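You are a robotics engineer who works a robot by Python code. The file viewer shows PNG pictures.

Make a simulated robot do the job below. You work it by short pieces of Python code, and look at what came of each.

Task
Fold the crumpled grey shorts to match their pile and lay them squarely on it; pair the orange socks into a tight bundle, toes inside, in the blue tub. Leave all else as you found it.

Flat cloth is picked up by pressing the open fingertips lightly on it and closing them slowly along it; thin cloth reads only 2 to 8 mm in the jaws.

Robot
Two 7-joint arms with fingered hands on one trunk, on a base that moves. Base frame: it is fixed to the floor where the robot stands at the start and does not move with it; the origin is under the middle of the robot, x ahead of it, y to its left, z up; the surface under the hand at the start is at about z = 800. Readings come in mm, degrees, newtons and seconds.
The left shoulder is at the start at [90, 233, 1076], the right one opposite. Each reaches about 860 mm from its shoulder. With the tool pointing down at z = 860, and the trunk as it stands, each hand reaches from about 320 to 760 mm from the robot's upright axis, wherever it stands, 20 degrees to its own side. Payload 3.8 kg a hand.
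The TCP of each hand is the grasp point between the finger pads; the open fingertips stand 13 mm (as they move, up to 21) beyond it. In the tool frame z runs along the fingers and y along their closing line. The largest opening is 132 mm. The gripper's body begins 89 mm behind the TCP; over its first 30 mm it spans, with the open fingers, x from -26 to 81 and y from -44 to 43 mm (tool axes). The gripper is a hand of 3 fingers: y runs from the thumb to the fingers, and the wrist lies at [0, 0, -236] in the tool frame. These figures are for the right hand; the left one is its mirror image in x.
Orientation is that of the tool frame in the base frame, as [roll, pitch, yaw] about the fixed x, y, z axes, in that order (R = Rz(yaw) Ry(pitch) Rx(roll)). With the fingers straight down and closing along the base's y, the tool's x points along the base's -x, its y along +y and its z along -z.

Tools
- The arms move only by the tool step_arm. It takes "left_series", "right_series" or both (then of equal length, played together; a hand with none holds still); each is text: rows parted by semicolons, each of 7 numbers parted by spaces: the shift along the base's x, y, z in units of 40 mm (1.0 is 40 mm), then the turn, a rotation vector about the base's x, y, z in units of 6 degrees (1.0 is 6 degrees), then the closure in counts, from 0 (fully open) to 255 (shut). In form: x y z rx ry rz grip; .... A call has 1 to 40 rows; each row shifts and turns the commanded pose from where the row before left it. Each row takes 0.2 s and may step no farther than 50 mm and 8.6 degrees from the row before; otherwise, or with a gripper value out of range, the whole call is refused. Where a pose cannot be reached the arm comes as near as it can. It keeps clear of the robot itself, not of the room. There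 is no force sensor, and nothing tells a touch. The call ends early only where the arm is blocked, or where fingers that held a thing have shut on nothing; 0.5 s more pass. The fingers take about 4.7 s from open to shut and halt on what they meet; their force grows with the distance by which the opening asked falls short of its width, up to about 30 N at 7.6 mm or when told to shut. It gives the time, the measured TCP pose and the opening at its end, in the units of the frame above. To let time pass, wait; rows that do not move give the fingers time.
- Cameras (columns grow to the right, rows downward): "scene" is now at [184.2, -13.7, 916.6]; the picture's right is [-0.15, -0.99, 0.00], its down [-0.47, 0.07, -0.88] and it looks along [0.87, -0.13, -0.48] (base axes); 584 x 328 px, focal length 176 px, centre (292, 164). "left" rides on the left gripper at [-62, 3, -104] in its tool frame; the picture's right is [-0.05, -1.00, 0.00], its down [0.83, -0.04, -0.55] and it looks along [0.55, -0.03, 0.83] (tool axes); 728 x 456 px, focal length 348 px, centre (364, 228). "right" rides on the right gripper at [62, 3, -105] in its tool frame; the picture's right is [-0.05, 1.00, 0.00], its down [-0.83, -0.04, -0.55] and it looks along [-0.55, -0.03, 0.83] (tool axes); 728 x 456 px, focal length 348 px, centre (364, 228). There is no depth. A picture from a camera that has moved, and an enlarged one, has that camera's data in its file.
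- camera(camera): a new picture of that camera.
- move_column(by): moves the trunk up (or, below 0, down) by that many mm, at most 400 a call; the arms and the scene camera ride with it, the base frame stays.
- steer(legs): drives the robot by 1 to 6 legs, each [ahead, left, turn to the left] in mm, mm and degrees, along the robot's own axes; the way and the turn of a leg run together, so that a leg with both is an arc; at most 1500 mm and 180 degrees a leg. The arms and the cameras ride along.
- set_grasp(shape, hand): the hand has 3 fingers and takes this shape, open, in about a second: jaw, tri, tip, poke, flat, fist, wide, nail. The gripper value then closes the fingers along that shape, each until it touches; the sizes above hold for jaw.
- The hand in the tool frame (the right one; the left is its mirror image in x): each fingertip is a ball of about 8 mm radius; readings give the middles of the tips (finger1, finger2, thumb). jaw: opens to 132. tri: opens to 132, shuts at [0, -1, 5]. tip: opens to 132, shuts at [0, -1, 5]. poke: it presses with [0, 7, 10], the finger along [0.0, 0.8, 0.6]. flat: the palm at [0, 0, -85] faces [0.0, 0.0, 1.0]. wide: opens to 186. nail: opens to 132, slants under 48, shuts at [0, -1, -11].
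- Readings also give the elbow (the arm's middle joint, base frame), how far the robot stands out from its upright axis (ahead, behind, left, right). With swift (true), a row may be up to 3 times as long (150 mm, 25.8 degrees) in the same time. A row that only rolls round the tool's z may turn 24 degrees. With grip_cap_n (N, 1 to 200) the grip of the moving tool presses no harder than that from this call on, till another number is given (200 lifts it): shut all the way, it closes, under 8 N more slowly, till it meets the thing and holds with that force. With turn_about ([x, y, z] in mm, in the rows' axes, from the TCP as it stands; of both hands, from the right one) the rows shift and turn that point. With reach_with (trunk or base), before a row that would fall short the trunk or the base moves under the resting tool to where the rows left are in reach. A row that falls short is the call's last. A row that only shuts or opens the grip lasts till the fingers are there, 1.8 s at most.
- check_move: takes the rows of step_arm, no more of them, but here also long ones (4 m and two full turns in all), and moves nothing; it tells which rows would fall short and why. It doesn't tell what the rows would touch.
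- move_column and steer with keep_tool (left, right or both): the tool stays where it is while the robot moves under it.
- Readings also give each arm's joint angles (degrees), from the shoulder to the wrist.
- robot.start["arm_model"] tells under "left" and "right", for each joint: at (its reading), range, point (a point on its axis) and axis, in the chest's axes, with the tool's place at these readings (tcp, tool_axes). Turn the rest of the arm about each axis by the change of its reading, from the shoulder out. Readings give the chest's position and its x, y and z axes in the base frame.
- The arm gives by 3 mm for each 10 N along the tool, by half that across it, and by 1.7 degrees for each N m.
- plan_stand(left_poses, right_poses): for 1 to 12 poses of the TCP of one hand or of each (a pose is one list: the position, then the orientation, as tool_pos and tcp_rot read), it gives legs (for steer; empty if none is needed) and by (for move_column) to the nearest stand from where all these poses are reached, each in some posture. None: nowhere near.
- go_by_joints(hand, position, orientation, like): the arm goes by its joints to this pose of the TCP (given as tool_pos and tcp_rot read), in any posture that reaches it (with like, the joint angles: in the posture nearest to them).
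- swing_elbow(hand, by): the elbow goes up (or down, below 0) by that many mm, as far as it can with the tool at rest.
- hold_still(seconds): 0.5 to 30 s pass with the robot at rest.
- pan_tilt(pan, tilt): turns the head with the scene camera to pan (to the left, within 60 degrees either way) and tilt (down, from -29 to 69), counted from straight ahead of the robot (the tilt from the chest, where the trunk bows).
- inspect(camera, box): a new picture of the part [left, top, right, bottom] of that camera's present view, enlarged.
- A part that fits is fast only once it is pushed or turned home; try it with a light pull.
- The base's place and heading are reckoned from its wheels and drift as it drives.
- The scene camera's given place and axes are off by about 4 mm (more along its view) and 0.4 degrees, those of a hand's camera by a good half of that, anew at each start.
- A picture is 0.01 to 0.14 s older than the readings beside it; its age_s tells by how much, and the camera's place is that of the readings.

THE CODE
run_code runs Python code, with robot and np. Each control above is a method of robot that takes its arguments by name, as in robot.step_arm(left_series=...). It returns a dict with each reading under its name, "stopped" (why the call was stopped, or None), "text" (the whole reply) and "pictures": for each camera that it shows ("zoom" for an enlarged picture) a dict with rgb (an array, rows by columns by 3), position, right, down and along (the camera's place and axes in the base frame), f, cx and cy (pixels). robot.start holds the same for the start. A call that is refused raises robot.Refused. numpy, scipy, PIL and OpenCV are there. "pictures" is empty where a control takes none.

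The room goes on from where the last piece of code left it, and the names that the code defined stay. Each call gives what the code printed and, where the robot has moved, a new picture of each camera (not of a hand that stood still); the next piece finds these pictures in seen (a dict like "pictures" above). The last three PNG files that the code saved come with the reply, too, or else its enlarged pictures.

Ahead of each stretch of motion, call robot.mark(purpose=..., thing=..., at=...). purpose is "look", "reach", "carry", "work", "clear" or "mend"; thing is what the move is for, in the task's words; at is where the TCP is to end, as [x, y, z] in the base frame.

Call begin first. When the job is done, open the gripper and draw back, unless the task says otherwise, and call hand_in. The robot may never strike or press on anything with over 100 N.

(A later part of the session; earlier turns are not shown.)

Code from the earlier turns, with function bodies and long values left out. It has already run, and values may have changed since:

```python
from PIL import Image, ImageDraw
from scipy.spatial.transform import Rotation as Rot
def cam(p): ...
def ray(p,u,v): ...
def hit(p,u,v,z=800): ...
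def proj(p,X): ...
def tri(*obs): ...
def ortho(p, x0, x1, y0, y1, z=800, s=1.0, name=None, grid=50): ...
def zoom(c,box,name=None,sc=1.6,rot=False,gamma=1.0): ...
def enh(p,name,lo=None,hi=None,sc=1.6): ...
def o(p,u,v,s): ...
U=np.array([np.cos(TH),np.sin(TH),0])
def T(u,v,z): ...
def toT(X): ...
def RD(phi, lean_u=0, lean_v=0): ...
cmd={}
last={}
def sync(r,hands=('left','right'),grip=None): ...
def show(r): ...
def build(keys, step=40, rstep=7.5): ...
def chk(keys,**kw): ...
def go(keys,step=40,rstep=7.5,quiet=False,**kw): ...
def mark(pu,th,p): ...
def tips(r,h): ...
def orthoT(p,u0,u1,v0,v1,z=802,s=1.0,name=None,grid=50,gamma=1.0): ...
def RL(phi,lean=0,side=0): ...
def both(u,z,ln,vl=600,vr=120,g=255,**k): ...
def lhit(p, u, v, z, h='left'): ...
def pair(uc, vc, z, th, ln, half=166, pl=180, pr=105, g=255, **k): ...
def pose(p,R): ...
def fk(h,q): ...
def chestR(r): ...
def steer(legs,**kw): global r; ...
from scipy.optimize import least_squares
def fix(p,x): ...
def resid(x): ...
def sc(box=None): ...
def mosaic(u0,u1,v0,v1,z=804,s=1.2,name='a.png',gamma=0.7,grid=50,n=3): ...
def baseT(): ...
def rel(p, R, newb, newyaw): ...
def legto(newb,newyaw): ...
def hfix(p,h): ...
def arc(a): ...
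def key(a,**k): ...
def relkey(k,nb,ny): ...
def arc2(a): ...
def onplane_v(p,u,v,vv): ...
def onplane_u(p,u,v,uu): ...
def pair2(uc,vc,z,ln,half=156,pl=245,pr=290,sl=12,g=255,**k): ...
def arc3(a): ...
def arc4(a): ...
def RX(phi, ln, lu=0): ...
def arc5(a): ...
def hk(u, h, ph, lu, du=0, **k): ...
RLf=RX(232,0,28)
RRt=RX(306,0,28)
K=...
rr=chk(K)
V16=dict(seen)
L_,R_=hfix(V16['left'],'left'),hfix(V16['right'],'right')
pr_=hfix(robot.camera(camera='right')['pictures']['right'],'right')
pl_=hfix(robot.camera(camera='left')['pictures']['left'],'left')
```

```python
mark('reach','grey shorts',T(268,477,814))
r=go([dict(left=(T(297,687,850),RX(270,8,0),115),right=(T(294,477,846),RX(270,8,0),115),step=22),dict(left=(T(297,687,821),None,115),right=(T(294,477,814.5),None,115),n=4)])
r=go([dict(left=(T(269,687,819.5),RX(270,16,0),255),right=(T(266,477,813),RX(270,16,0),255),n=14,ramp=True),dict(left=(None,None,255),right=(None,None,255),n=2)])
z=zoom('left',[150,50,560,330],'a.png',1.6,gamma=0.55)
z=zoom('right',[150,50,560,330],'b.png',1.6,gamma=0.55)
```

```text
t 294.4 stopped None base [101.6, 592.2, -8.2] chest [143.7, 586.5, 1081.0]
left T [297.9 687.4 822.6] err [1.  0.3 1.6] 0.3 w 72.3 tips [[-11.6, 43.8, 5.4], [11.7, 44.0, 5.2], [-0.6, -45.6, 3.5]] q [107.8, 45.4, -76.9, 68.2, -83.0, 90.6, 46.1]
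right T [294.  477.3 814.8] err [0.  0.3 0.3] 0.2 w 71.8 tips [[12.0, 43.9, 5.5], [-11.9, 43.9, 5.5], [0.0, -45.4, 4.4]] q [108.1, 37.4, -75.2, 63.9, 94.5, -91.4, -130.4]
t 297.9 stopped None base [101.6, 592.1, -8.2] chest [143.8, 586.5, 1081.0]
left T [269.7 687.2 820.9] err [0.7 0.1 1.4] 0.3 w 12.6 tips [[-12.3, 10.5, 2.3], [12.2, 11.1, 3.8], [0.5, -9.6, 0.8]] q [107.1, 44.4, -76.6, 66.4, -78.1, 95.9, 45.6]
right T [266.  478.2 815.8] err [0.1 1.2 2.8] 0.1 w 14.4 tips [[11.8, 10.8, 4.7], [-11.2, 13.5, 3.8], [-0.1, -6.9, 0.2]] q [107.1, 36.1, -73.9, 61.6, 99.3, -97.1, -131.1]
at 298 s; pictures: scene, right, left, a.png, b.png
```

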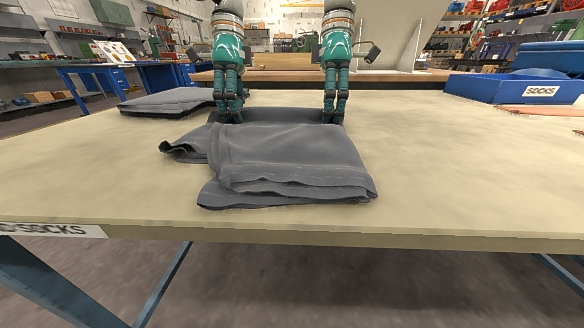

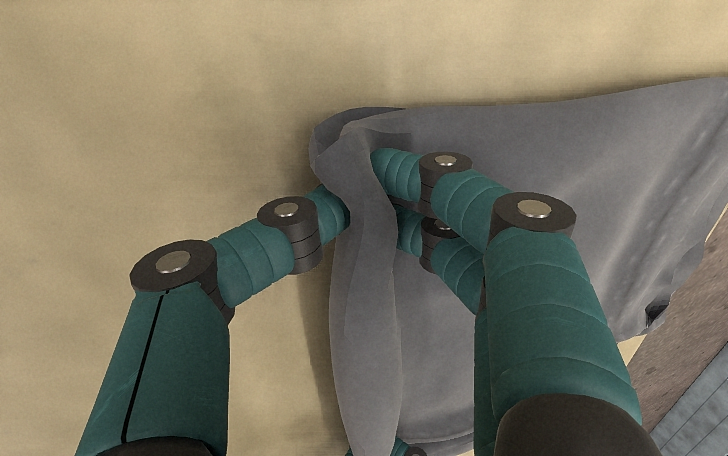

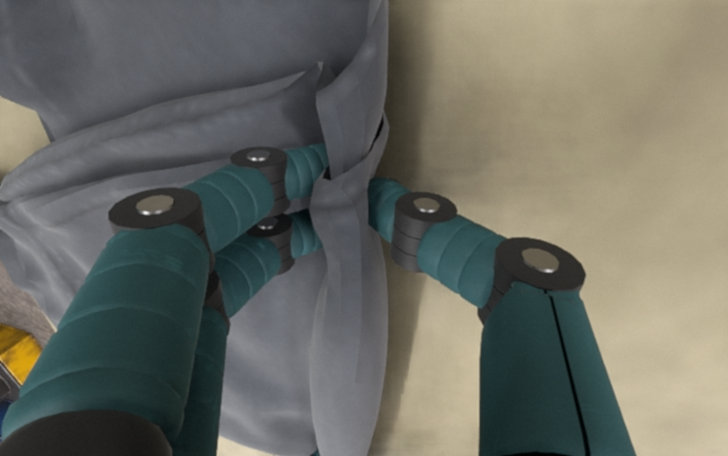

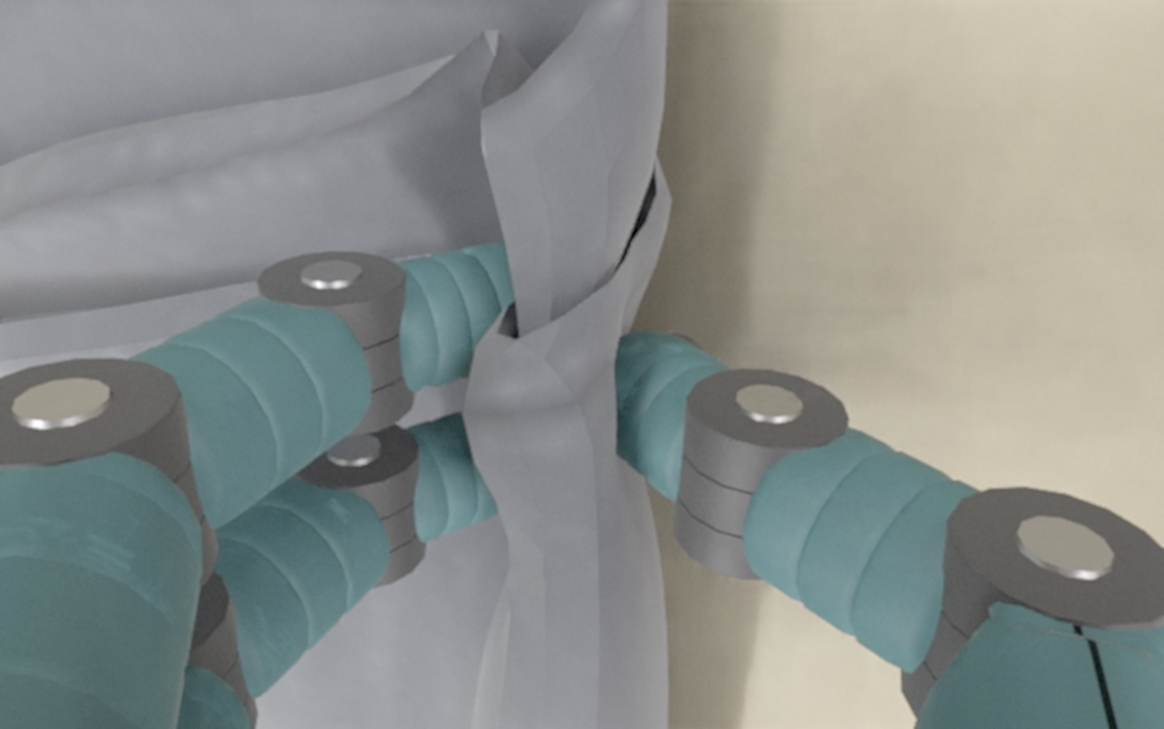

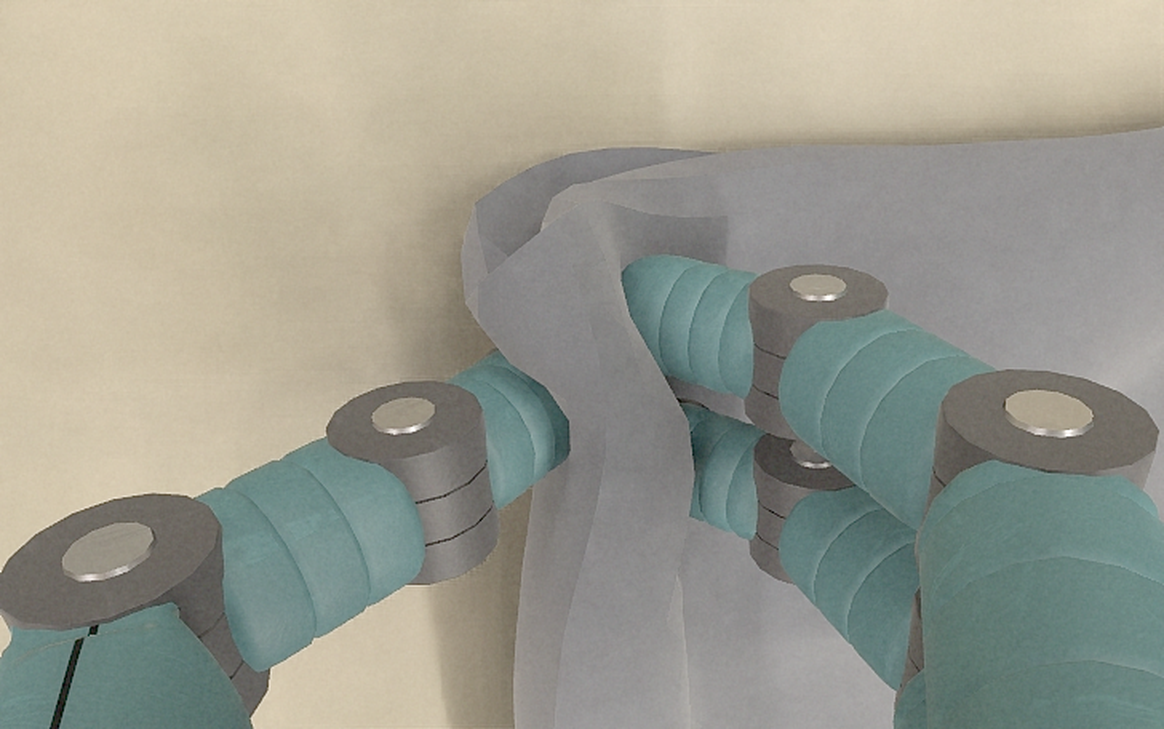

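```python
print(baseT())
for h in ['left','right']:
    print(h,toT(cmd[h][0]) if isinstance(cmd[h],(list,tuple)) else cmd[h])
```

```text
(array([-295.68869164,  555.98378361]), -0.09999999999999964)
left [269.  687.  819.5]
right [266. 477. 813.]
at 298 s; pictures: none, as the robot has not moved
```

```python
mosaic(-50,760,250,1150,z=812,s=1.2,name='a.png')
zoom('scene',[0,0,584,328],'b.png',2.0)
pl=robot.camera(camera='left')['pictures']['left'];pr=robot.camera(camera='right')['pictures']['right']
Image.fromarray(np.hstack([pl['rgb'],pr['rgb']]).astype(np.uint8)).save('c.png')
show(last)
print({k:v for k,v in last.items() if k not in('pictures','text')})
```

```text
t 297.9 stopped None base [101.6, 592.1, -8.2] chest [143.8, 586.5, 1081.0]
left T [269.7 687.2 820.9] err [0.7 0.1 1.4] 0.3 w 12.6 tips [[-12.3, 10.5, 2.3], [12.2, 11.1, 3.8], [0.5, -9.6, 0.8]] q [107.1, 44.4, -76.6, 66.4, -78.1, 95.9, 45.6]
right T [266.  478.2 815.8] err [0.1 1.2 2.8] 0.1 w 14.4 tips [[11.8, 10.8, 4.7], [-11.2, 13.5, 3.8], [-0.1, -6.9, 0.2]] q [107.1, 36.1, -73.9, 61.6, 99.3, -97.1, -131.1]
{'stopped': None, 'time_s': 297.9, 'left_tool_pos': [679.8, 642.3, 820.9], 'left_tcp_rot': [164.2, -0.2, -98.2], 'left_gripper_width': 12.6, 'left_shape': 'jaw', 'left_fingertips': [[-12.3, 10.5, 2.3], [12.2, 11.1, 3.8], [0.5, -9.6, 0.8]], 'left_joint angles': [107.1, 44.4, -76.6, 66.4, -78.1, 95.9, 45.6], 'left_elbow': [545.0, 855.0, 1075.0], 'right_tool_pos': [646.7, 436.0, 815.8], 'right_tcp_rot': [163.9, 0.0, -98.2], 'right_gripper_width': 14.4, 'right_shape': 'jaw', 'right_fingertips': [[11.8, 10.8, 4.7], [-11.2, 13.5, 3.8], [-0.1, -6.9, 0.2]], 'right_joint angles': [107.1, 36.1, -73.9, 61.6, 99.3, -97.1, -131.1], 'right_elbow': [466.0, 256.9, 1062.1], 'trunk travel left (down, up)': [-382.0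, 100.0], 'robot x, y, heading': [101.6, 592.1, -8.2], 'stands out': [680.0, 280.0, 390.0, 350.0], 'chest position': [143.8, 586.5, 1081.0], 'chest axes': [[0.8891, -0.1293, -0.4391], [0.144, 0.9896, 0.0], [0.4345, -0.0632, 0.8984]], 'head pan, tilt': [1.9, 32.0], "right joints allow a turn about the tool's z of": [310.0, -40.0], "left joints allow a turn about the tool's z of": [210.0, -130.0]}
at 298 s; pictures: a.png, b.png, c.png
```

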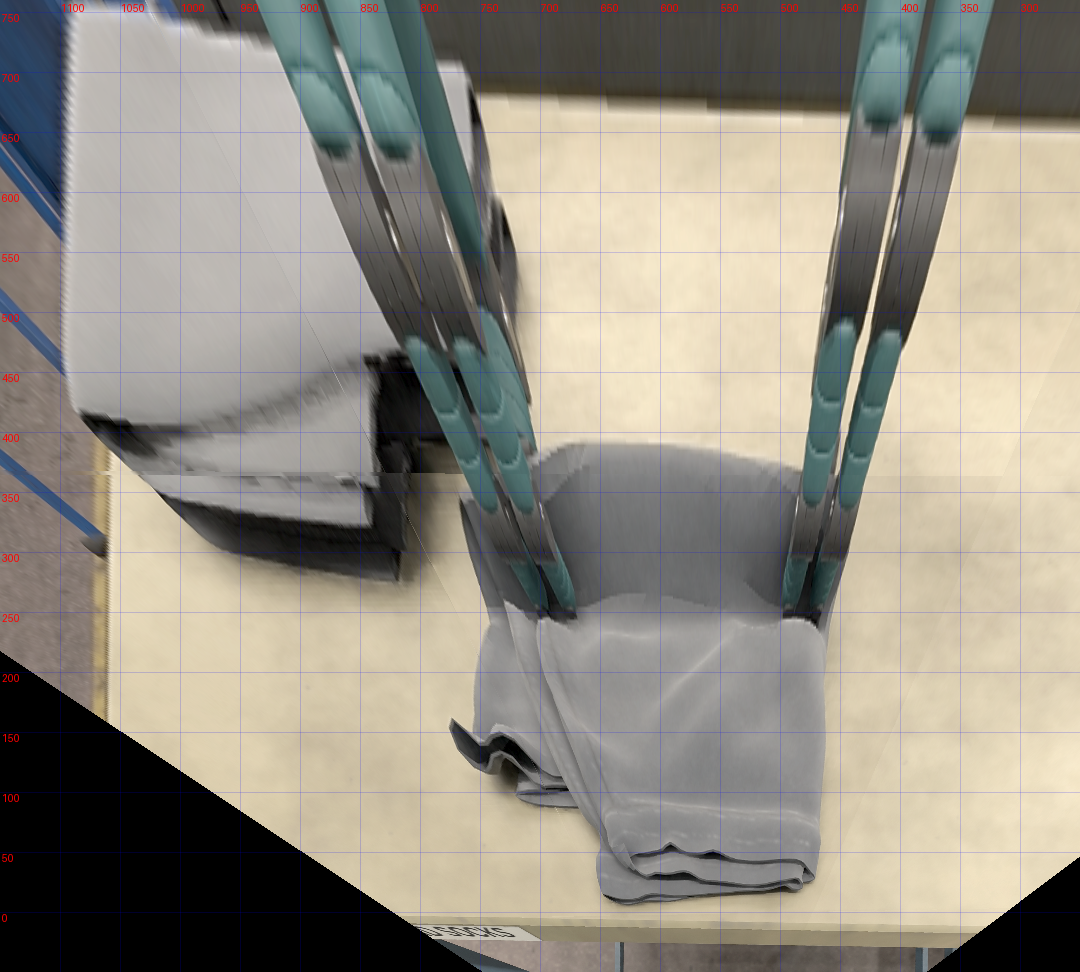

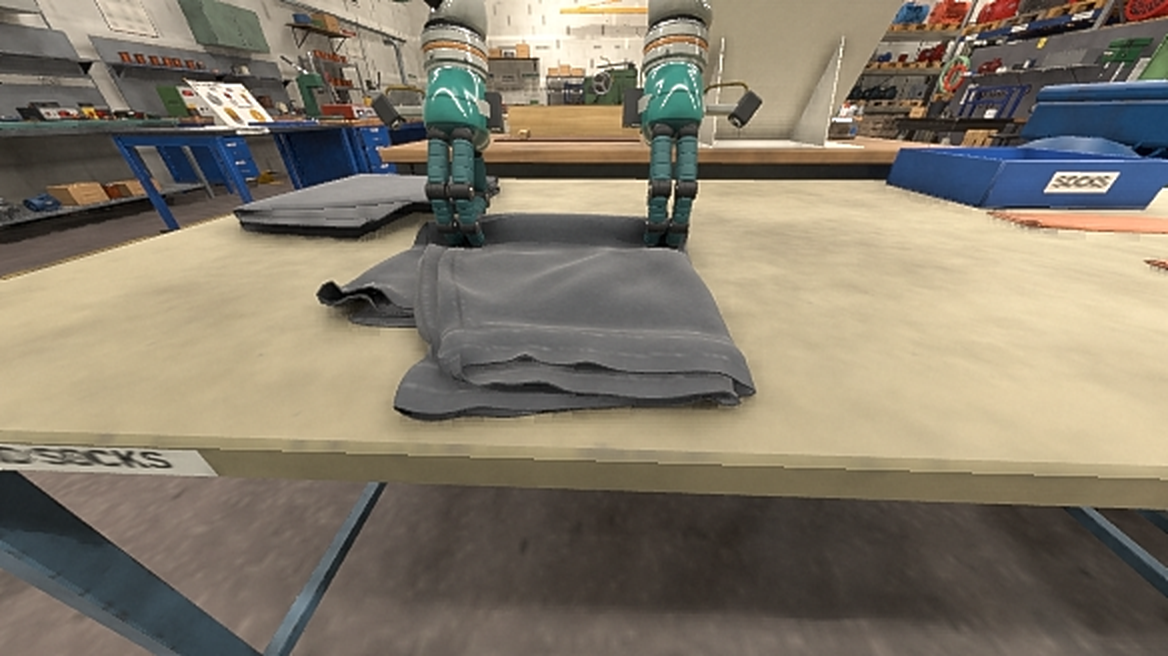

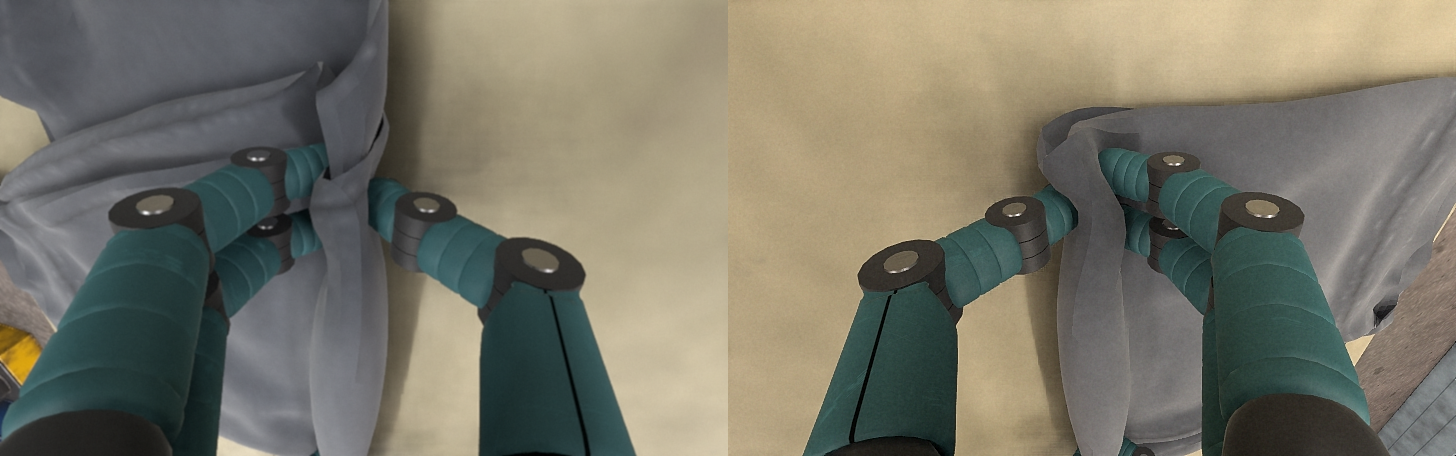

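```python
am=robot.start['arm_model']
def FK(h,q):
    m=am[h];R=Rot.identity();t=np.zeros(3);pts=[]
    for i in range(7):
        a=np.array(m['axis'][i]);a=a/np.linalg.norm(a);p=np.array(m['point'][i])
        pts.append(R.apply(p)+t)
        Q=Rot.from_rotvec(a*np.radians(q[i]-m['at'][i]))
        t=t+R.apply(p-Q.apply(p));R=R*Q
    return R.apply(m['tcp'])+t,R*Rot.from_matrix(np.array(m['tool_axes']).T),np.array(pts)
Cw=Rot.from_matrix(np.array(last['chest axes']).T);cp=np.array(last['chest position'])
for h in('left','right'):
    p,R,pts=FK(h,last[h+'_joint angles']);print(h,toT(Cw.apply(p)+cp),np.degrees((Cw*R*cmd[h][1].inv()).magnitude()));print(np.array([toT(Cw.apply(x)+cp) for x in pts]).round())
```

```text
left [270.09371452 687.2303537  821.63031004] 0.2845275123591878
[[-235.  730. 1072.]
 [-206.  791. 1086.]
 [-115.  826. 1084.]
 [ 106.  879. 1075.]
 [ 193.  832. 1067.]
 [ 334.  688. 1049.]
 [ 319.  688.  996.]]
right [266.1692442  478.60471783 815.41977971] 0.1792593888468065
[[-236.  382. 1072.]
 [-207.  321. 1086.]
 [-113.  299. 1079.]
 [ 112.  276. 1062.]
 [ 197.  327. 1055.]
 [ 332.  478. 1042.]
 [ 316.  478.  990.]]
at 298 s; pictures: none, as the robot has not moved
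```

```python
from scipy.optimize import minimize
bT,yT=baseT()
# chest in the robot's own frame
Qb=Rot.from_euler('z',last['robot x, y, heading'][2],degrees=True)
CR=Qb.inv()*Cw;CP=Qb.inv().apply(cp-np.array([*last['robot x, y, heading'][:2],0]))
def toChest(p,R,b,yaw,dz=0):
    Q=Rot.from_euler('z',yaw-8.1,degrees=True)
    pr=Q.inv().apply(p-T(*b,0))-CP-np.array([0,0,dz]);return CR.inv().apply(pr),CR.inv()*Q.inv()*R
def IK(h,p,R,b,yaw,q0,dz=0,ez=None,lim7=172):
    pc,Rc=toChest(p,R,b,yaw,dz);rg=np.array(am[h]['range'],float);rg[6]=[-lim7,lim7]
    def f(q):
        pp,RR,pts=FK(h,q);e=[*(pp-pc),*(200*(RR*Rc.inv()).as_rotvec())]
        zel=(CR.apply(pts[3])+CP)[2]
        e.append(0.02*(zel-(1070 if ez is None else ez)));return e
    s=least_squares(f,np.clip(q0,rg[:,0]+1,rg[:,1]-1),bounds=(rg[:,0],rg[:,1]))
    e=f(s.x);return s.x,np.linalg.norm(e[:3]),np.degrees(np.linalg.norm(e[3:6])/200)
qR=np.array(last['right_joint angles']);qL=np.array(last['left_joint angles'])
for b,yaw in [((-110,650),45),((-110,720),45),((-110,780),45),((-110,720),35),((-110,800),35),((-110,850),25),((-110,700),55)]:
    print(b,yaw)
    for nm,v,z,ln in [('start',745,1065,0),('mid',870,960,5),('end',992,845,10)]:
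        out=[]
        for lu in (0,15):
            q,ep,er=IK('right',T(587,v,z),RX(360,ln,lu),b,yaw,qR,lim7=260)
            q2,ep2,er2=IK('left',T(377,v,z),RX(360,ln,lu),b,yaw,qL)
            out.append('lu%d R j4 %3.0f j7 %4.0f e%3.0f/%2.0f | L j4 %3.0f j6 %3.0f j7 %4.0f e%3.0f/%2.0f'%(lu,q[3],q[6],ep,er,q2[3],q2[5],q2[6],ep2,er2))
        print('  ',nm.ljust(5),'  ||  '.join(out))
```

```text
(-110, 650) 45
   start lu0 R j4  67 j7 -209 e  0/ 0 | L j4  11 j6 103 j7  107 e  6/ 2  ||  lu15 R j4  85 j7 -202 e  0/ 0 | L j4  54 j6 115 j7  124 e  0/ 0
   mid   lu0 R j4  48 j7 -211 e  0/ 0 | L j4  43 j6 115 j7  107 e  0/ 0  ||  lu15 R j4  69 j7 -201 e  0/ 0 | L j4  71 j6 100 j7  123 e  0/ 0
   end   lu0 R j4  11 j7 -219 e 22/ 7 | L j4  35 j6  92 j7   93 e  0/ 0  ||  lu15 R j4  11 j7 -212 e  5/ 2 | L j4  66 j6  73 j7  106 e  0/ 0
(-110, 720) 45
   start lu0 R j4  74 j7 -212 e  0/ 0 | L j4  11 j6 100 j7  113 e 14/ 5  ||  lu15 R j4  91 j7 -205 e  0/ 0 | L j4  43 j6 112 j7  125 e  0/ 0
   mid   lu0 R j4  65 j7 -206 e  0/ 0 | L j4  41 j6 115 j7  112 e  0/ 0  ||  lu15 R j4  83 j7 -198 e  0/ 0 | L j4  70 j6 100 j7  129 e  0/ 0
   end   lu0 R j4  11 j7 -223 e  1/ 1 | L j4  45 j6  90 j7  105 e  0/ 0  ||  lu15 R j4  52 j7 -197 e  0/ 0 | L j4  72 j6  72 j7  117 e  0/ 0
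(-110, 780) 45
   start lu0 R j4  78 j7 -217 e  0/ 0 | L j4  12 j6  95 j7  118 e 22/ 7  ||  lu15 R j4  93 j7 -210 e  0/ 0 | L j4  23 j6  96 j7  126 e  0/ 0
   mid   lu0 R j4  75 j7 -206 e  0/ 0 | L j4  34 j6 113 j7  113 e  0/ 0  ||  lu15 R j4  92 j7 -199 e  0/ 0 | L j4  67 j6 101 j7  133 e  0/ 0
   end   lu0 R j4  49 j7 -208 e  0/ 0 | L j4  48 j6  88 j7  113 e  0/ 0  ||  lu15 R j4  70 j7 -192 e  0/ 0 | L j4  74 j6  72 j7  125 e  0/ 0
(-110, 720) 35
   start lu0 R j4  63 j7 -215 e  0/ 0 | L j4   6 j6 106 j7  111 e  1/ 0  ||  lu15 R j4  83 j7 -207 e  0/ 0 | L j4  59 j6 115 j7  138 e  0/ 0
   mid   lu0 R j4  48 j7 -215 e  0/ 0 | L j4  61 j6 114 j7  129 e  0/ 0  ||  lu15 R j4  71 j7 -204 e  0/ 0 | L j4  83 j6 101 j7  139 e  0/ 0
   end   lu0 R j4  11 j7 -222 e 19/ 6 | L j4  66 j6  87 j7  117 e  0/ 0  ||  lu15 R j4  11 j7 -216 e  1/ 0 | L j4  86 j6  72 j7  126 e  0/ 0
(-110, 800) 35
   start lu0 R j4  70 j7 -220 e  0/ 0 | L j4  11 j6 100 j7  122 e 14/ 5  ||  lu15 R j4  88 j7 -213 e  0/ 0 | L j4  40 j6 112 j7  134 e  0/ 0
   mid   lu0 R j4  66 j7 -211 e  0/ 0 | L j4  54 j6 115 j7  131 e  0/ 0  ||  lu15 R j4  84 j7 -203 e  0/ 0 | L j4  78 j6 102 j7  144 e  0/ 0
   end   lu0 R j4  27 j7 -220 e  0/ 0 | L j4  67 j6  86 j7  126 e  0/ 0  ||  lu15 R j4  58 j7 -198 e  0/ 0 | L j4  88 j6  73 j7  136 e  0/ 0
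(-110, 850) 25
   start lu0 R j4  61 j7 -228 e  0/ 0 | L j4  11 j6 101 j7  129 e 11/ 4  ||  lu15 R j4  82 j7 -220 e  0/ 0 | L j4  41 j6 115 j7  139 e  0/ 0
   mid   lu0 R j4  58 j7 -219 e  0/ 0 | L j4  64 j6 113 j7  145 e  0/ 0  ||  lu15 R j4  79 j7 -209 e  0/ 0 | L j4  84 j6 104 j7  155 e  0/ 0
   end   lu0 R j4  11 j7 -230 e  3/ 1 | L j4  81 j6  84 j7  140 e  0/ 0  ||  lu15 R j4  53 j7 -204 e  0/ 0 | L j4  98 j6  74 j7  150 e  0/ 0
(-110, 700) 55
   start lu0 R j4  79 j7 -211 e  0/ 0 | L j4  13 j6  95 j7  108 e 23/ 8  ||  lu15 R j4  97 j7 -204 e  0/ 0 | L j4  24 j6  96 j7  117 e  0/ 0
   mid   lu0 R j4  73 j7 -202 e  0/ 0 | L j4  11 j6  94 j7   97 e  5/ 2  ||  lu15 R j4  89 j7 -195 e  0/ 0 | L j4  56 j6 100 j7  116 e  0/ 0
   end   lu0 R j4  41 j7 -208 e  0/ 0 | L j4  11 j6  86 j7   84 e  7/ 2  ||  lu15 R j4  64 j7 -191 e  0/ 0 | L j4  53 j6  74 j7  103 e  0/ 0
at 298 s; pictures: none, as the robot has not moved
```

```python
import os
print(robot.start['stands out'],os.listdir('.'))
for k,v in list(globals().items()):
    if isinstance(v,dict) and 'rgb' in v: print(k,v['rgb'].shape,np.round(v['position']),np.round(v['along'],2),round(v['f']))
```

```text
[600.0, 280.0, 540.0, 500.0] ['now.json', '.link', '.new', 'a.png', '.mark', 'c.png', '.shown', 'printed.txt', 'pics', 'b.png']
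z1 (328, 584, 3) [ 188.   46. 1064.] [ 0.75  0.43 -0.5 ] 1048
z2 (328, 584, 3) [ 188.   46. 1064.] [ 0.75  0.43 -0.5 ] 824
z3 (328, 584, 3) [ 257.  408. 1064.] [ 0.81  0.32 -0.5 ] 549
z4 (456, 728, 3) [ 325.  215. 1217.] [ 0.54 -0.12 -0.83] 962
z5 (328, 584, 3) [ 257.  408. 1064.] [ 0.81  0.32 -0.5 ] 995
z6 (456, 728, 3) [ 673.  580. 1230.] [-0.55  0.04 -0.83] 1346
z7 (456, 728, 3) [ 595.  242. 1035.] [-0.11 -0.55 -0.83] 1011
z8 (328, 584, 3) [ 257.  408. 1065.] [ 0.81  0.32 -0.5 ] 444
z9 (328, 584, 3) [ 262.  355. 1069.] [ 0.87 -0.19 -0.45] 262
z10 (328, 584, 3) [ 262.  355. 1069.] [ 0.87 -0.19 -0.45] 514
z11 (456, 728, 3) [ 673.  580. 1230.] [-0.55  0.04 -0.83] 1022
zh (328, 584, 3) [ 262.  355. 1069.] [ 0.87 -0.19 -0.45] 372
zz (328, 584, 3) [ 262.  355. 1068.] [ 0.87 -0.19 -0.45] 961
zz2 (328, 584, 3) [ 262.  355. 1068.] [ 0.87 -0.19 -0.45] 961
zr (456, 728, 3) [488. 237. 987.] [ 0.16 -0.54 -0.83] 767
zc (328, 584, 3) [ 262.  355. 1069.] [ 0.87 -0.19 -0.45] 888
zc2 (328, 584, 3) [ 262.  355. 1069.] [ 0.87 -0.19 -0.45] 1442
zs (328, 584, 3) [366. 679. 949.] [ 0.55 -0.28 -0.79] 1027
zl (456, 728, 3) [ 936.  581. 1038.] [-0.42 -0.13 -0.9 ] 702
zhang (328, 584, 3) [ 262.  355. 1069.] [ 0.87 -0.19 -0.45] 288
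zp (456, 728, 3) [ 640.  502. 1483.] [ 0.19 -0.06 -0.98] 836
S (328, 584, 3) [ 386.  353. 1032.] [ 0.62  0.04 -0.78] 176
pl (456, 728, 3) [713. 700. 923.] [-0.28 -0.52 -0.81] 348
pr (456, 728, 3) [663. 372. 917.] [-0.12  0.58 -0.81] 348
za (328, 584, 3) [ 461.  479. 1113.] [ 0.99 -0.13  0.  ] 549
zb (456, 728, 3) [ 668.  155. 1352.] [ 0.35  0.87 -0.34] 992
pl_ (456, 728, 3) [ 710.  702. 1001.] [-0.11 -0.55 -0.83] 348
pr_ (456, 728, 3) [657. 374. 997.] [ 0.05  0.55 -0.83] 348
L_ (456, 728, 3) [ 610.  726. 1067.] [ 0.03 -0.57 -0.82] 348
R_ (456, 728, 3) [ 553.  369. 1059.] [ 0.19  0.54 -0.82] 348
at 298 s; pictures: none, as the robot has not moved
```

```python
mark('carry','grey shorts',T(180,582,1088))
k1=[dict(left=(T(262,686,850),RX(270,14,0),255),right=(T(259,478,845),RX(270,14,0),255),n=3),
    dict(left=(T(235,685,935),RX(270,10,0),255),right=(T(232,479,930),RX(270,10,0),255),n=4)]
k2=[dict(left=(T(180,685,1092),RX(270,4,0),255),right=(T(177,479,1087),RX(270,4,0),255),n=7)]
c=chk(k1+k2)
if 'every row is in reach' in c['text']:
    r=go(k1)
    if r['left_gripper_width']>8 and r['right_gripper_width']>9:
        r=go(k2)
zoom('scene',[0,0,584,328],'b.png',2.0)
```

```text
14 rows: every row is in reach
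left fingertips at the last pose, as now bent (base frame): [[581.0, 667.0, 1089.0], [577.0, 643.0, 1088.0], [599.0, 652.0, 1090.0]]
right fingertips at the last pose, as now bent (base frame): [[545.0, 440.0, 1083.0], [546.0, 464.0, 1084.0], [566.0, 449.0, 1086.0]]
t 300.2 stopped None base [101.5, 592.2, -8.2] chest [144.0, 586.6, 1081.0]
left T [234.7 685.6 935.1] err [-0.2  0.6  0.1] 0.4 w 12.6 tips [[-12.3, 10.5, 2.3], [11.5, 10.4, 4.5], [0.5, -9.6, 0.8]] q [115.3, 54.1, -71.7, 84.2, -74.1, 101.3, 57.7]
right T [231.3 479.9 929.6] err [-0.6  1.  -0.4] 0.2 w 13.8 tips [[11.8, 10.8, 4.7], [-11.2, 13.5, 3.8], [-0.1, -6.9, 0.2]] q [115.6, 46.0, -70.1, 81.0, 104.1, -101.2, -117.7]
t 302.7 stopped None base [101.6, 592.2, -8.2] chest [143.9, 586.4, 1082.0]
left T [ 179.1  685.2 1090.9] err [-0.8  0.3 -1.1] 0.4 w 11.8 tips [[-11.9, 10.1, 3.6], [11.5, 10.4, 4.5], [0.7, -8.8, 1.8]] q [138.2, 62.0, -78.1, 91.5, -59.3, 105.2, 64.1]
right T [ 176.3  479.8 1086.9] err [-0.6  0.9 -0.1] 0.4 w 13.6 tips [[11.8, 10.8, 4.7], [-11.2, 13.5, 3.8], [-0.1, -6.9, 0.2]] q [137.2, 53.7, -75.0, 88.2, 119.6, -105.0, -110.4]
at 303 s; pictures: scene, right, left, b.png
```

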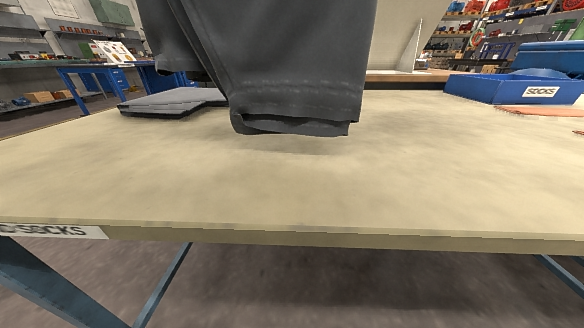

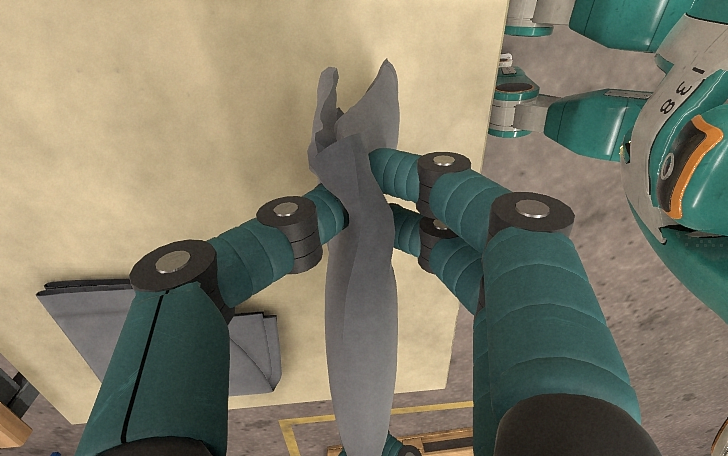

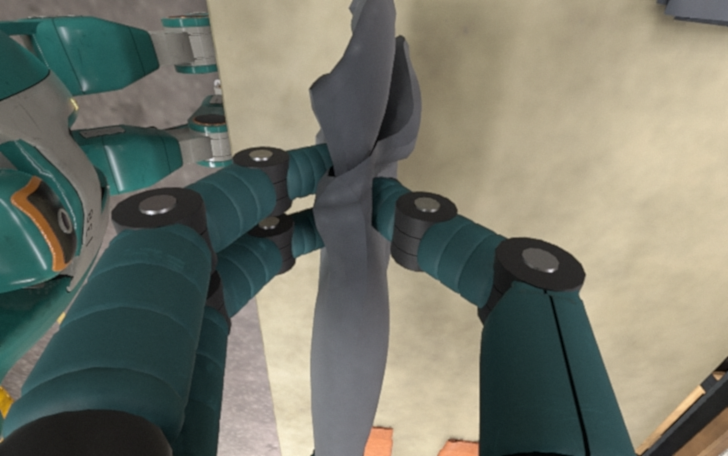

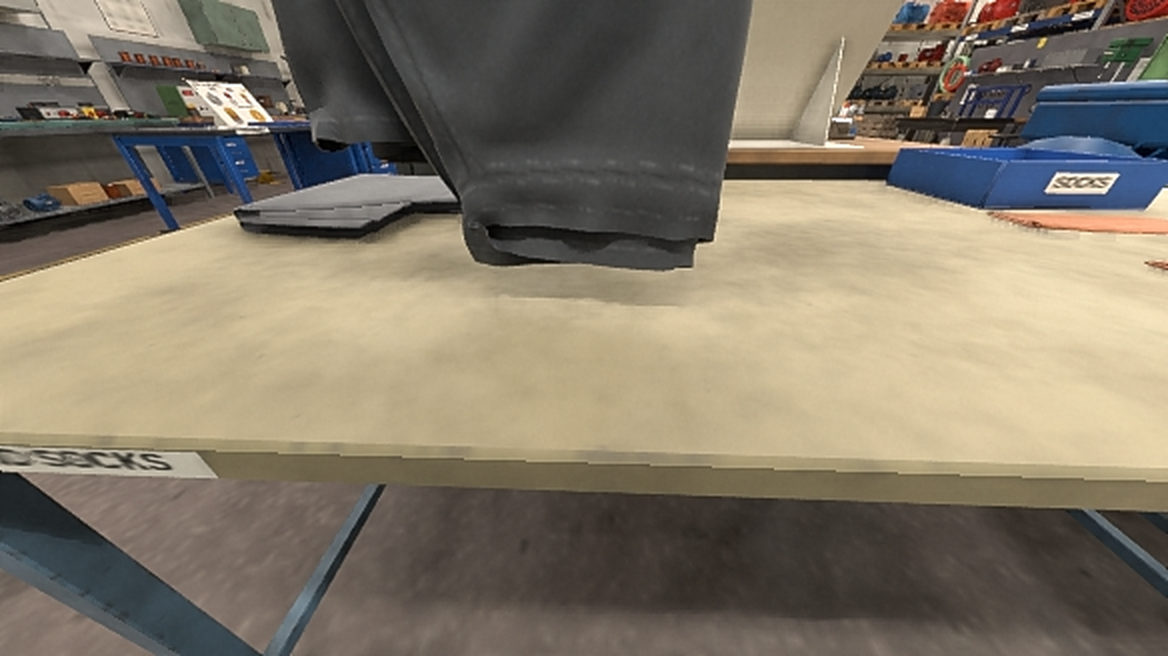

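```python
zr=zoom('right',[470,0,728,330],'a.png',1.6)
zl=zoom('left',[0,0,260,380],'c.png',1.6)
print(zr['rgb'].shape,zl['rgb'].shape)
ps=sc()
# hanging length: lower waist edge on the plane u=178
def onu(p,x,y,u):
    d=ray(p,x,y);P=np.array(p['position']);t=(u-toT(P)[0])/(d@U);return toT(P+d*t).round()
for x,y in [(240,133),(290,134),(346,134),(358,120),(243,114),(157,70),(200,80)]:
    print((x,y),onu(ps,x,y,175))
```

```text
(456, 728, 3) (456, 728, 3)
(240, 133) [175. 650. 821.]
(290, 134) [175. 564. 819.]
(346, 134) [175. 470. 819.]
(358, 120) [175. 454. 843.]
(243, 114) [175. 639. 853.]
(157, 70) [175. 754. 916.]
(200, 80) [175. 695. 903.]
at 304 s; pictures: a.png, c.png
```

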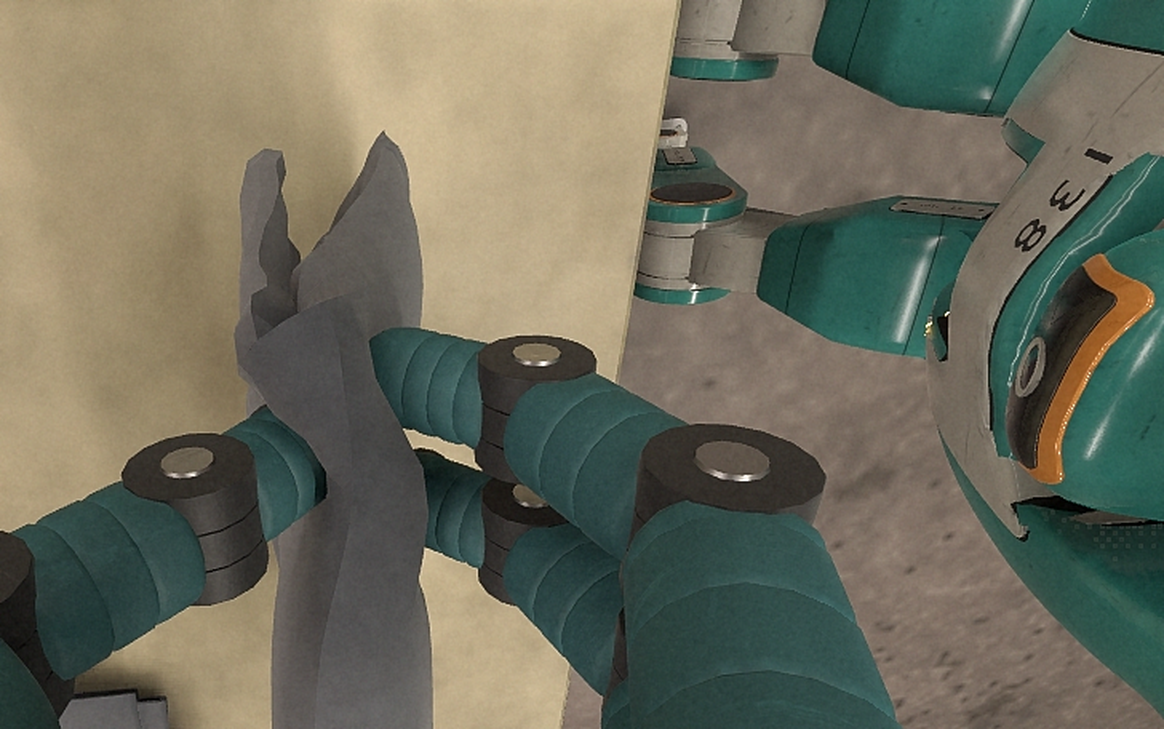

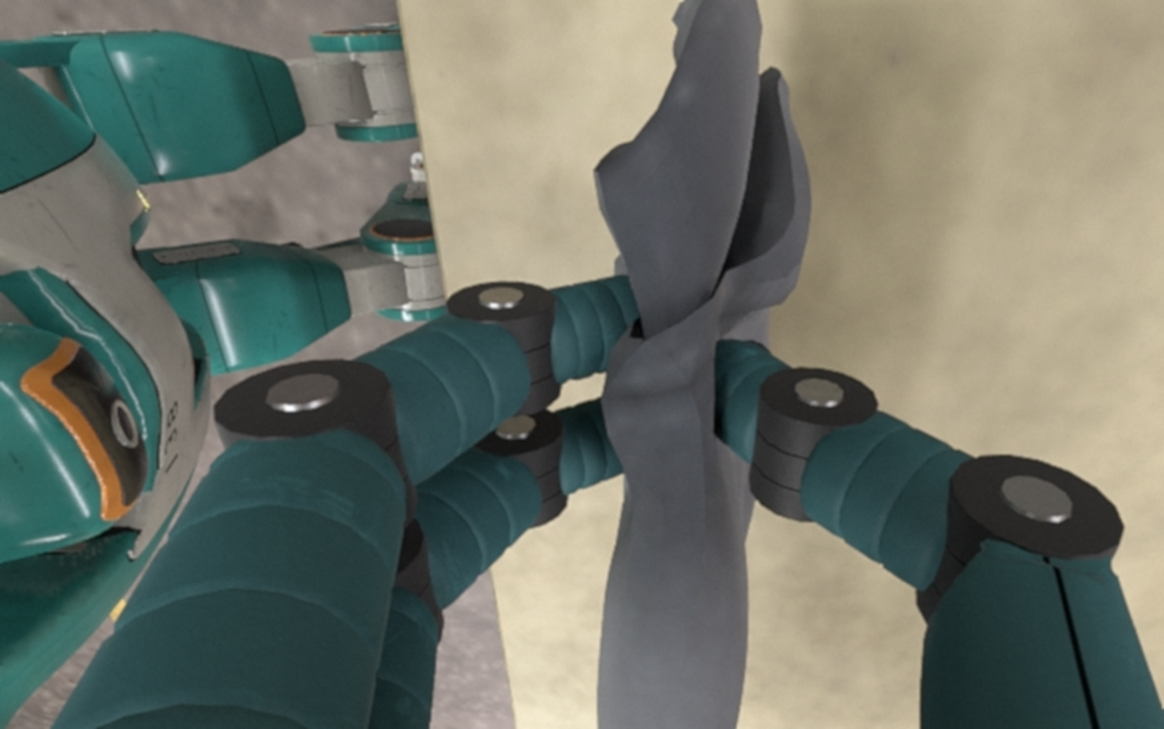

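```python
def toRob(X):
    b=last['robot x, y, heading'];return Rot.from_euler('z',-b[2],degrees=True).apply(np.array(X)-[b[0],b[1],0]).round()
for nm,a,b in [('Lknee in',(693,195),(385,126)),('Lknee out',(680,288),(365,35)),('Rknee in',(724,62),(400,230)),('lens',(1030,365),(124,424)),('3',(1066,196),(170,437)),('thigh tip',(762,268),(300,95))]:
    t=tri(o(zr,*a,1.6),o(zl,*b,1.6));X=t[0] if isinstance(t,tuple) else t
    print(nm,toRob(X),t[1] if isinstance(t,tuple) else '')
z1=zoom('right',[480,20,580,160],'a.png',1.5);z2=zoom('left',[150,20,260,160],'c.png',1.5)
```

```text
Lknee in [ 83.  49. 406.] [8.1 8.1]
Lknee out [ 89. 137. 423.] [7.4 7.4]
Rknee in [ 77. -67. 406.] [7.8 7.8]
lens [190.  -0. 933.] [8.6 8.6]
3 [150. -50. 876.] [7.9 7.9]
thigh tip [ 61.  91. 517.] [6.9 6.9]
at 304 s; pictures: a.png, c.png
```

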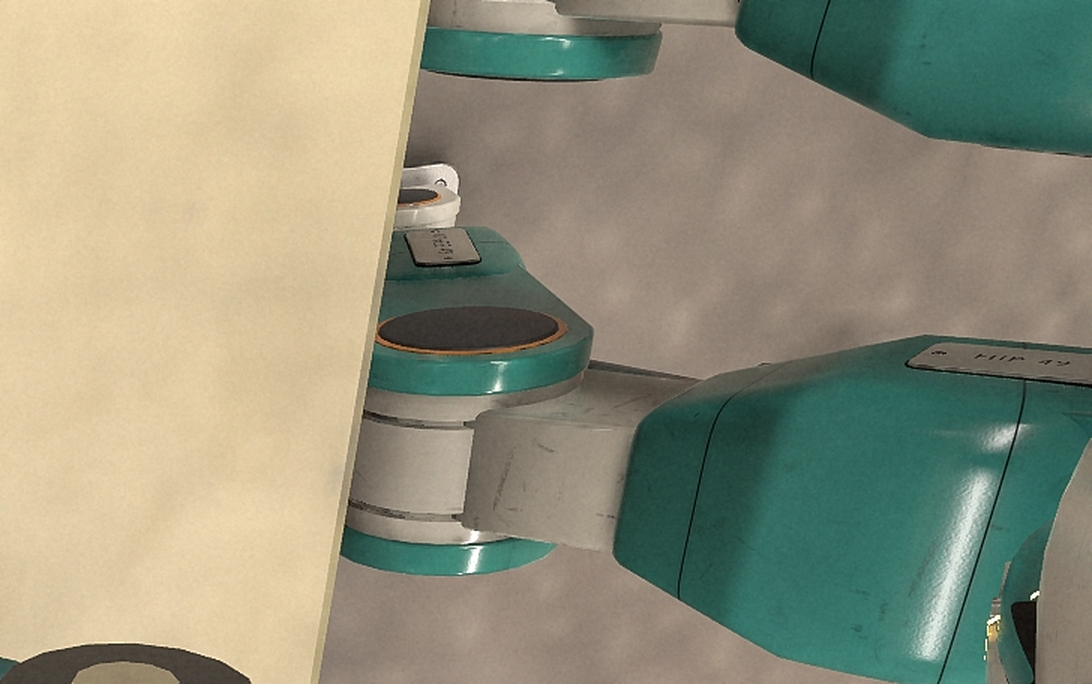

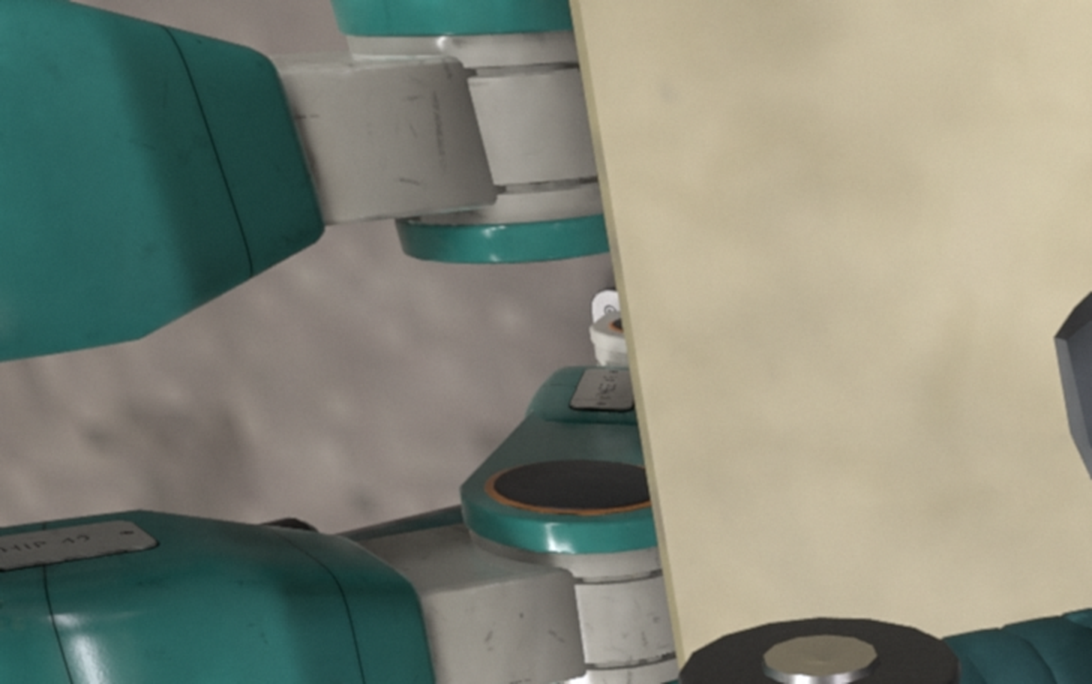

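```python
for nm,a,b in [('seam out',(921,348),(112,45)),('seam in',(943,232),(143,172)),('waist LED',(930,325),(143,200)),('band low',(1072,30),(130,555))]:
    t=tri(o(zr,*a,1.6),o(zl,*b,1.6));print(nm,toRob(t[0]),t[1])
# silhouette rays of the chest, at given heights
for nm,p,pts in [('R',zr,[(927,340),(935,420),(990,530),(1060,620),(1005,125),(1030,165)]),('L',zl,[(0,42),(70,40),(180,35),(100,135),(140,200),(207,350),(190,470),(120,610)])]:
    for x,y in pts:
        print(nm,(x,y),[tuple(toRob(hit(*o(p,x,y,1.6),z))[:2]) for z in (600,700,800,900)])
```

```text
seam out [-24. 133. 620.] [1.4 1.4]
seam in [-18.  40. 626.] [13.6 13.6]
waist LED [ 85.  56. 757.] [8.5 8.5]
band low [ 170. -104.  911.] [37.6 37.6]
R (927, 340) [(np.float64(-43.0), np.float64(136.0)), (np.float64(45.0), np.float64(90.0)), (np.float64(132.0), np.float64(44.0)), (np.float64(220.0), np.float64(-3.0))]
R (935, 420) [(np.float64(-80.0), np.float64(216.0)), (np.float64(14.0), np.float64(156.0)), (np.float64(108.0), np.float64(97.0)), (np.float64(202.0), np.float64(37.0))]
R (990, 530) [(np.float64(-188.0), np.float64(351.0)), (np.float64(-76.0), np.float64(269.0)), (np.float64(36.0), np.float64(186.0)), (np.float64(149.0), np.float64(104.0))]
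R (1060, 620) [(np.float64(-327.0), np.float64(490.0)), (np.float64(-191.0), np.float64(384.0)), (np.float64(-55.0), np.float64(278.0)), (np.float64(80.0), np.float64(172.0))]
R (1005, 125) [(np.float64(-41.0), np.float64(-32.0)), (np.float64(46.0), np.float64(-49.0)), (np.float64(133.0), np.float64(-67.0)), (np.float64(221.0), np.float64(-85.0))]
R (1030, 165) [(np.float64(-74.0), np.float64(-2.0)), (np.float64(19.0), np.float64(-25.0)), (np.float64(112.0), np.float64(-48.0)), (np.float64(205.0), np.float64(-70.0))]
L (0, 42) [(np.float64(-141.0), np.float64(128.0)), (np.float64(-37.0), np.float64(139.0)), (np.float64(66.0), np.float64(149.0)), (np.float64(170.0), np.float64(160.0))]
L (70, 40) [(np.float64(-79.0), np.float64(133.0)), (np.float64(14.0), np.float64(143.0)), (np.float64(108.0), np.float64(153.0)), (np.float64(201.0), np.float64(162.0))]
L (180, 35) [(np.float64(17.0), np.float64(142.0)), (np.float64(94.0), np.float64(150.0)), (np.float64(172.0), np.float64(158.0)), (np.float64(249.0), np.float64(167.0))]
L (100, 135) [(np.float64(-87.0), np.float64(61.0)), (np.float64(8.0), np.float64(83.0)), (np.float64(102.0), np.float64(105.0)), (np.float64(197.0), np.float64(126.0))]
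L (140, 200) [(np.float64(-74.0), np.float64(6.0)), (np.float64(19.0), np.float64(37.0)), (np.float64(111.0), np.float64(68.0)), (np.float64(204.0), np.float64(99.0))]
L (207, 350) [(np.float64(-67.0), np.float64(-147.0)), (np.float64(25.0), np.float64(-90.0)), (np.float64(116.0), np.float64(-33.0)), (np.float64(207.0), np.float64(23.0))]
L (190, 470) [(np.float64(-148.0), np.float64(-312.0)), (np.float64(-43.0), np.float64(-227.0)), (np.float64(62.0), np.float64(-143.0)), (np.float64(167.0), np.float64(-59.0))]
L (120, 610) [(np.float64(-354.0), np.float64(-581.0)), (np.float64(-214.0), np.float64(-452.0)), (np.float64(-75.0), np.float64(-322.0)), (np.float64(65.0), np.float64(-193.0))]
at 304 s; pictures: none, as the robot has not moved
```

```python
def pk(c,phi,z,ln=4,luL=0,luR=0,tw=0,sp=206,g=255,dzL=5):
    # packet centre c (u,v), table yaw phi; right hand twisted back by tw
    a=np.radians(phi-180);e=np.array([np.cos(a),np.sin(a)])   # from right hand to left hand
    L=np.array(c)+e*sp/2;Rr=np.array(c)-e*sp/2
    return dict(left=(T(*L,z+dzL),RX(phi,ln,luL),g),right=(T(*Rr,z),RX(phi-tw,ln,luR),g))
def test(nm,k,b,yaw,dz=95):
    q,ep,er=IK('right',*k['right'][:2],b,yaw,qR,dz=dz,ez=1080,lim7=260);q2,ep2,er2=IK('left',*k['left'][:2],b,yaw,qL,dz=dz,ez=1080)
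    print(nm.ljust(6),'R',q.round(),'%.0f/%.0f'%(ep,er),' L',q2.round(),'%.0f/%.0f'%(ep2,er2))
test('turn',pk((240,590),310,1110,luR=5),(-296,556),0)
for b,yaw in [((-135,750),42),((-135,780),42),((-135,760),48),((-135,800),36)]:
    print(b,yaw)
    test('kept',pk((401,770),310,1110,luR=5),b,yaw)
    test('start',pk((482,745),360,1085,0,15,15,35),b,yaw)
    test('mid',pk((482,865),360,965,5,12,17,30),b,yaw)
    test('end',pk((482,985),360,845,12,5,18,25),b,yaw)
    test('brush',pk((482,1020),360,845,5,5,18,25),b,yaw)
```

```text
turn   R [ 119.   31.  -51.   60.   79. -115. -167.] 0/0  L [109.  54. -45. 101. -77. 115. 116.] 0/0
(-135, 750) 42
kept   R [ 170.  111. -127.  108.  104. -103. -152.] 0/0  L [ 133.  -10.  -37.   37. -109.  115.   72.] 0/0
start  R [  70.   84.  -13.   92.   74. -111. -175.] 0/0  L [ 134.  -23.  -33.   37. -128.  101.  128.] 0/0
mid    R [  92.   73.  -57.   83.   74.  -93. -167.] 0/0  L [ 119.    2.  -67.   61. -100.   83.  131.] 0/0
end    R [ 113.   38. -119.   38.  111.  -69. -179.] 0/0  L [ 121.    7. -105.   45.  -55.   61.  101.] 0/0
brush  R [ 113.   39. -115.   41.  106.  -64. -176.] 0/0  L [ 120.    8. -104.   45.  -64.   64.  105.] 0/0
(-135, 780) 42
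kept   R [ 170.  116. -124.  109.  102. -108. -154.] 0/0  L [ 136.  -16.  -30.   30. -116.  115.   71.] 0/0
start  R [  62.   87.   -6.   93.   76. -110. -177.] 0/0  L [147. -23. -56.  26. -96.  89. 129.] 0/0
mid    R [  88.   77.  -53.   87.   74.  -93. -168.] 0/0  L [ 120.   -2.  -66.   58. -101.   83.  133.] 0/0
end    R [ 110.   48. -104.   51.   95.  -73. -173.] 0/0  L [ 121.    5. -104.   46.  -57.   61.  105.] 0/0
brush  R [ 109.   47. -103.   53.   92.  -67. -170.] 0/0  L [ 121.    6. -102.   47.  -66.   64.  109.] 0/0
(-135, 760) 48
kept   R [ 169.  124. -118.  112.   99. -115. -152.] 0/0  L [153. -20. -92.  10. -47. 102.  56.] 3/1
start  R [ 170.  112. -135.   97.   90.  -90. -174.] 0/0  L [159. -23. -89.  24. -55.  79. 122.] 3/1
mid    R [  79.   83.  -46.   90.   75.  -94. -166.] 0/0  L [ 121.   -9.  -64.   50. -102.   83.  125.] 0/0
end    R [ 106.   56.  -99.   56.   91.  -74. -170.] 0/0  L [ 127.  -14. -147.   23.   -2.   64.   82.] 0/0
brush  R [ 106.   55.  -98.   58.   89.  -68. -167.] 0/0  L [ 128.  -13. -147.   24.  -10.   64.   85.] 0/0
(-135, 800) 36
kept   R [  59.   97.   -5.  104.  101. -115. -154.] 0/0  L [ 131.   -8.  -40.   43. -105.  115.   82.] 0/0
start  R [  75.   82.  -18.   90.   74. -110. -180.] 0/0  L [ 136.  -23.  -35.   34. -125.   99.  133.] 0/0
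mid    R [  94.   71.  -59.   83.   74.  -93. -171.] 0/0  L [ 118.    4.  -68.   66. -101.   84.  140.] 0/0
end    R [ 113.   39. -111.   44.  102.  -70. -178.] 0/0  L [118.  15. -98.  59. -68.  60. 117.] 0/0
brush  R [ 113.   39. -108.   46.   99.  -65. -175.] 0/0  L [118.  16. -97.  59. -76.  64. 120.] 0/0
at 304 s; pictures: none, as the robot has not moved
```

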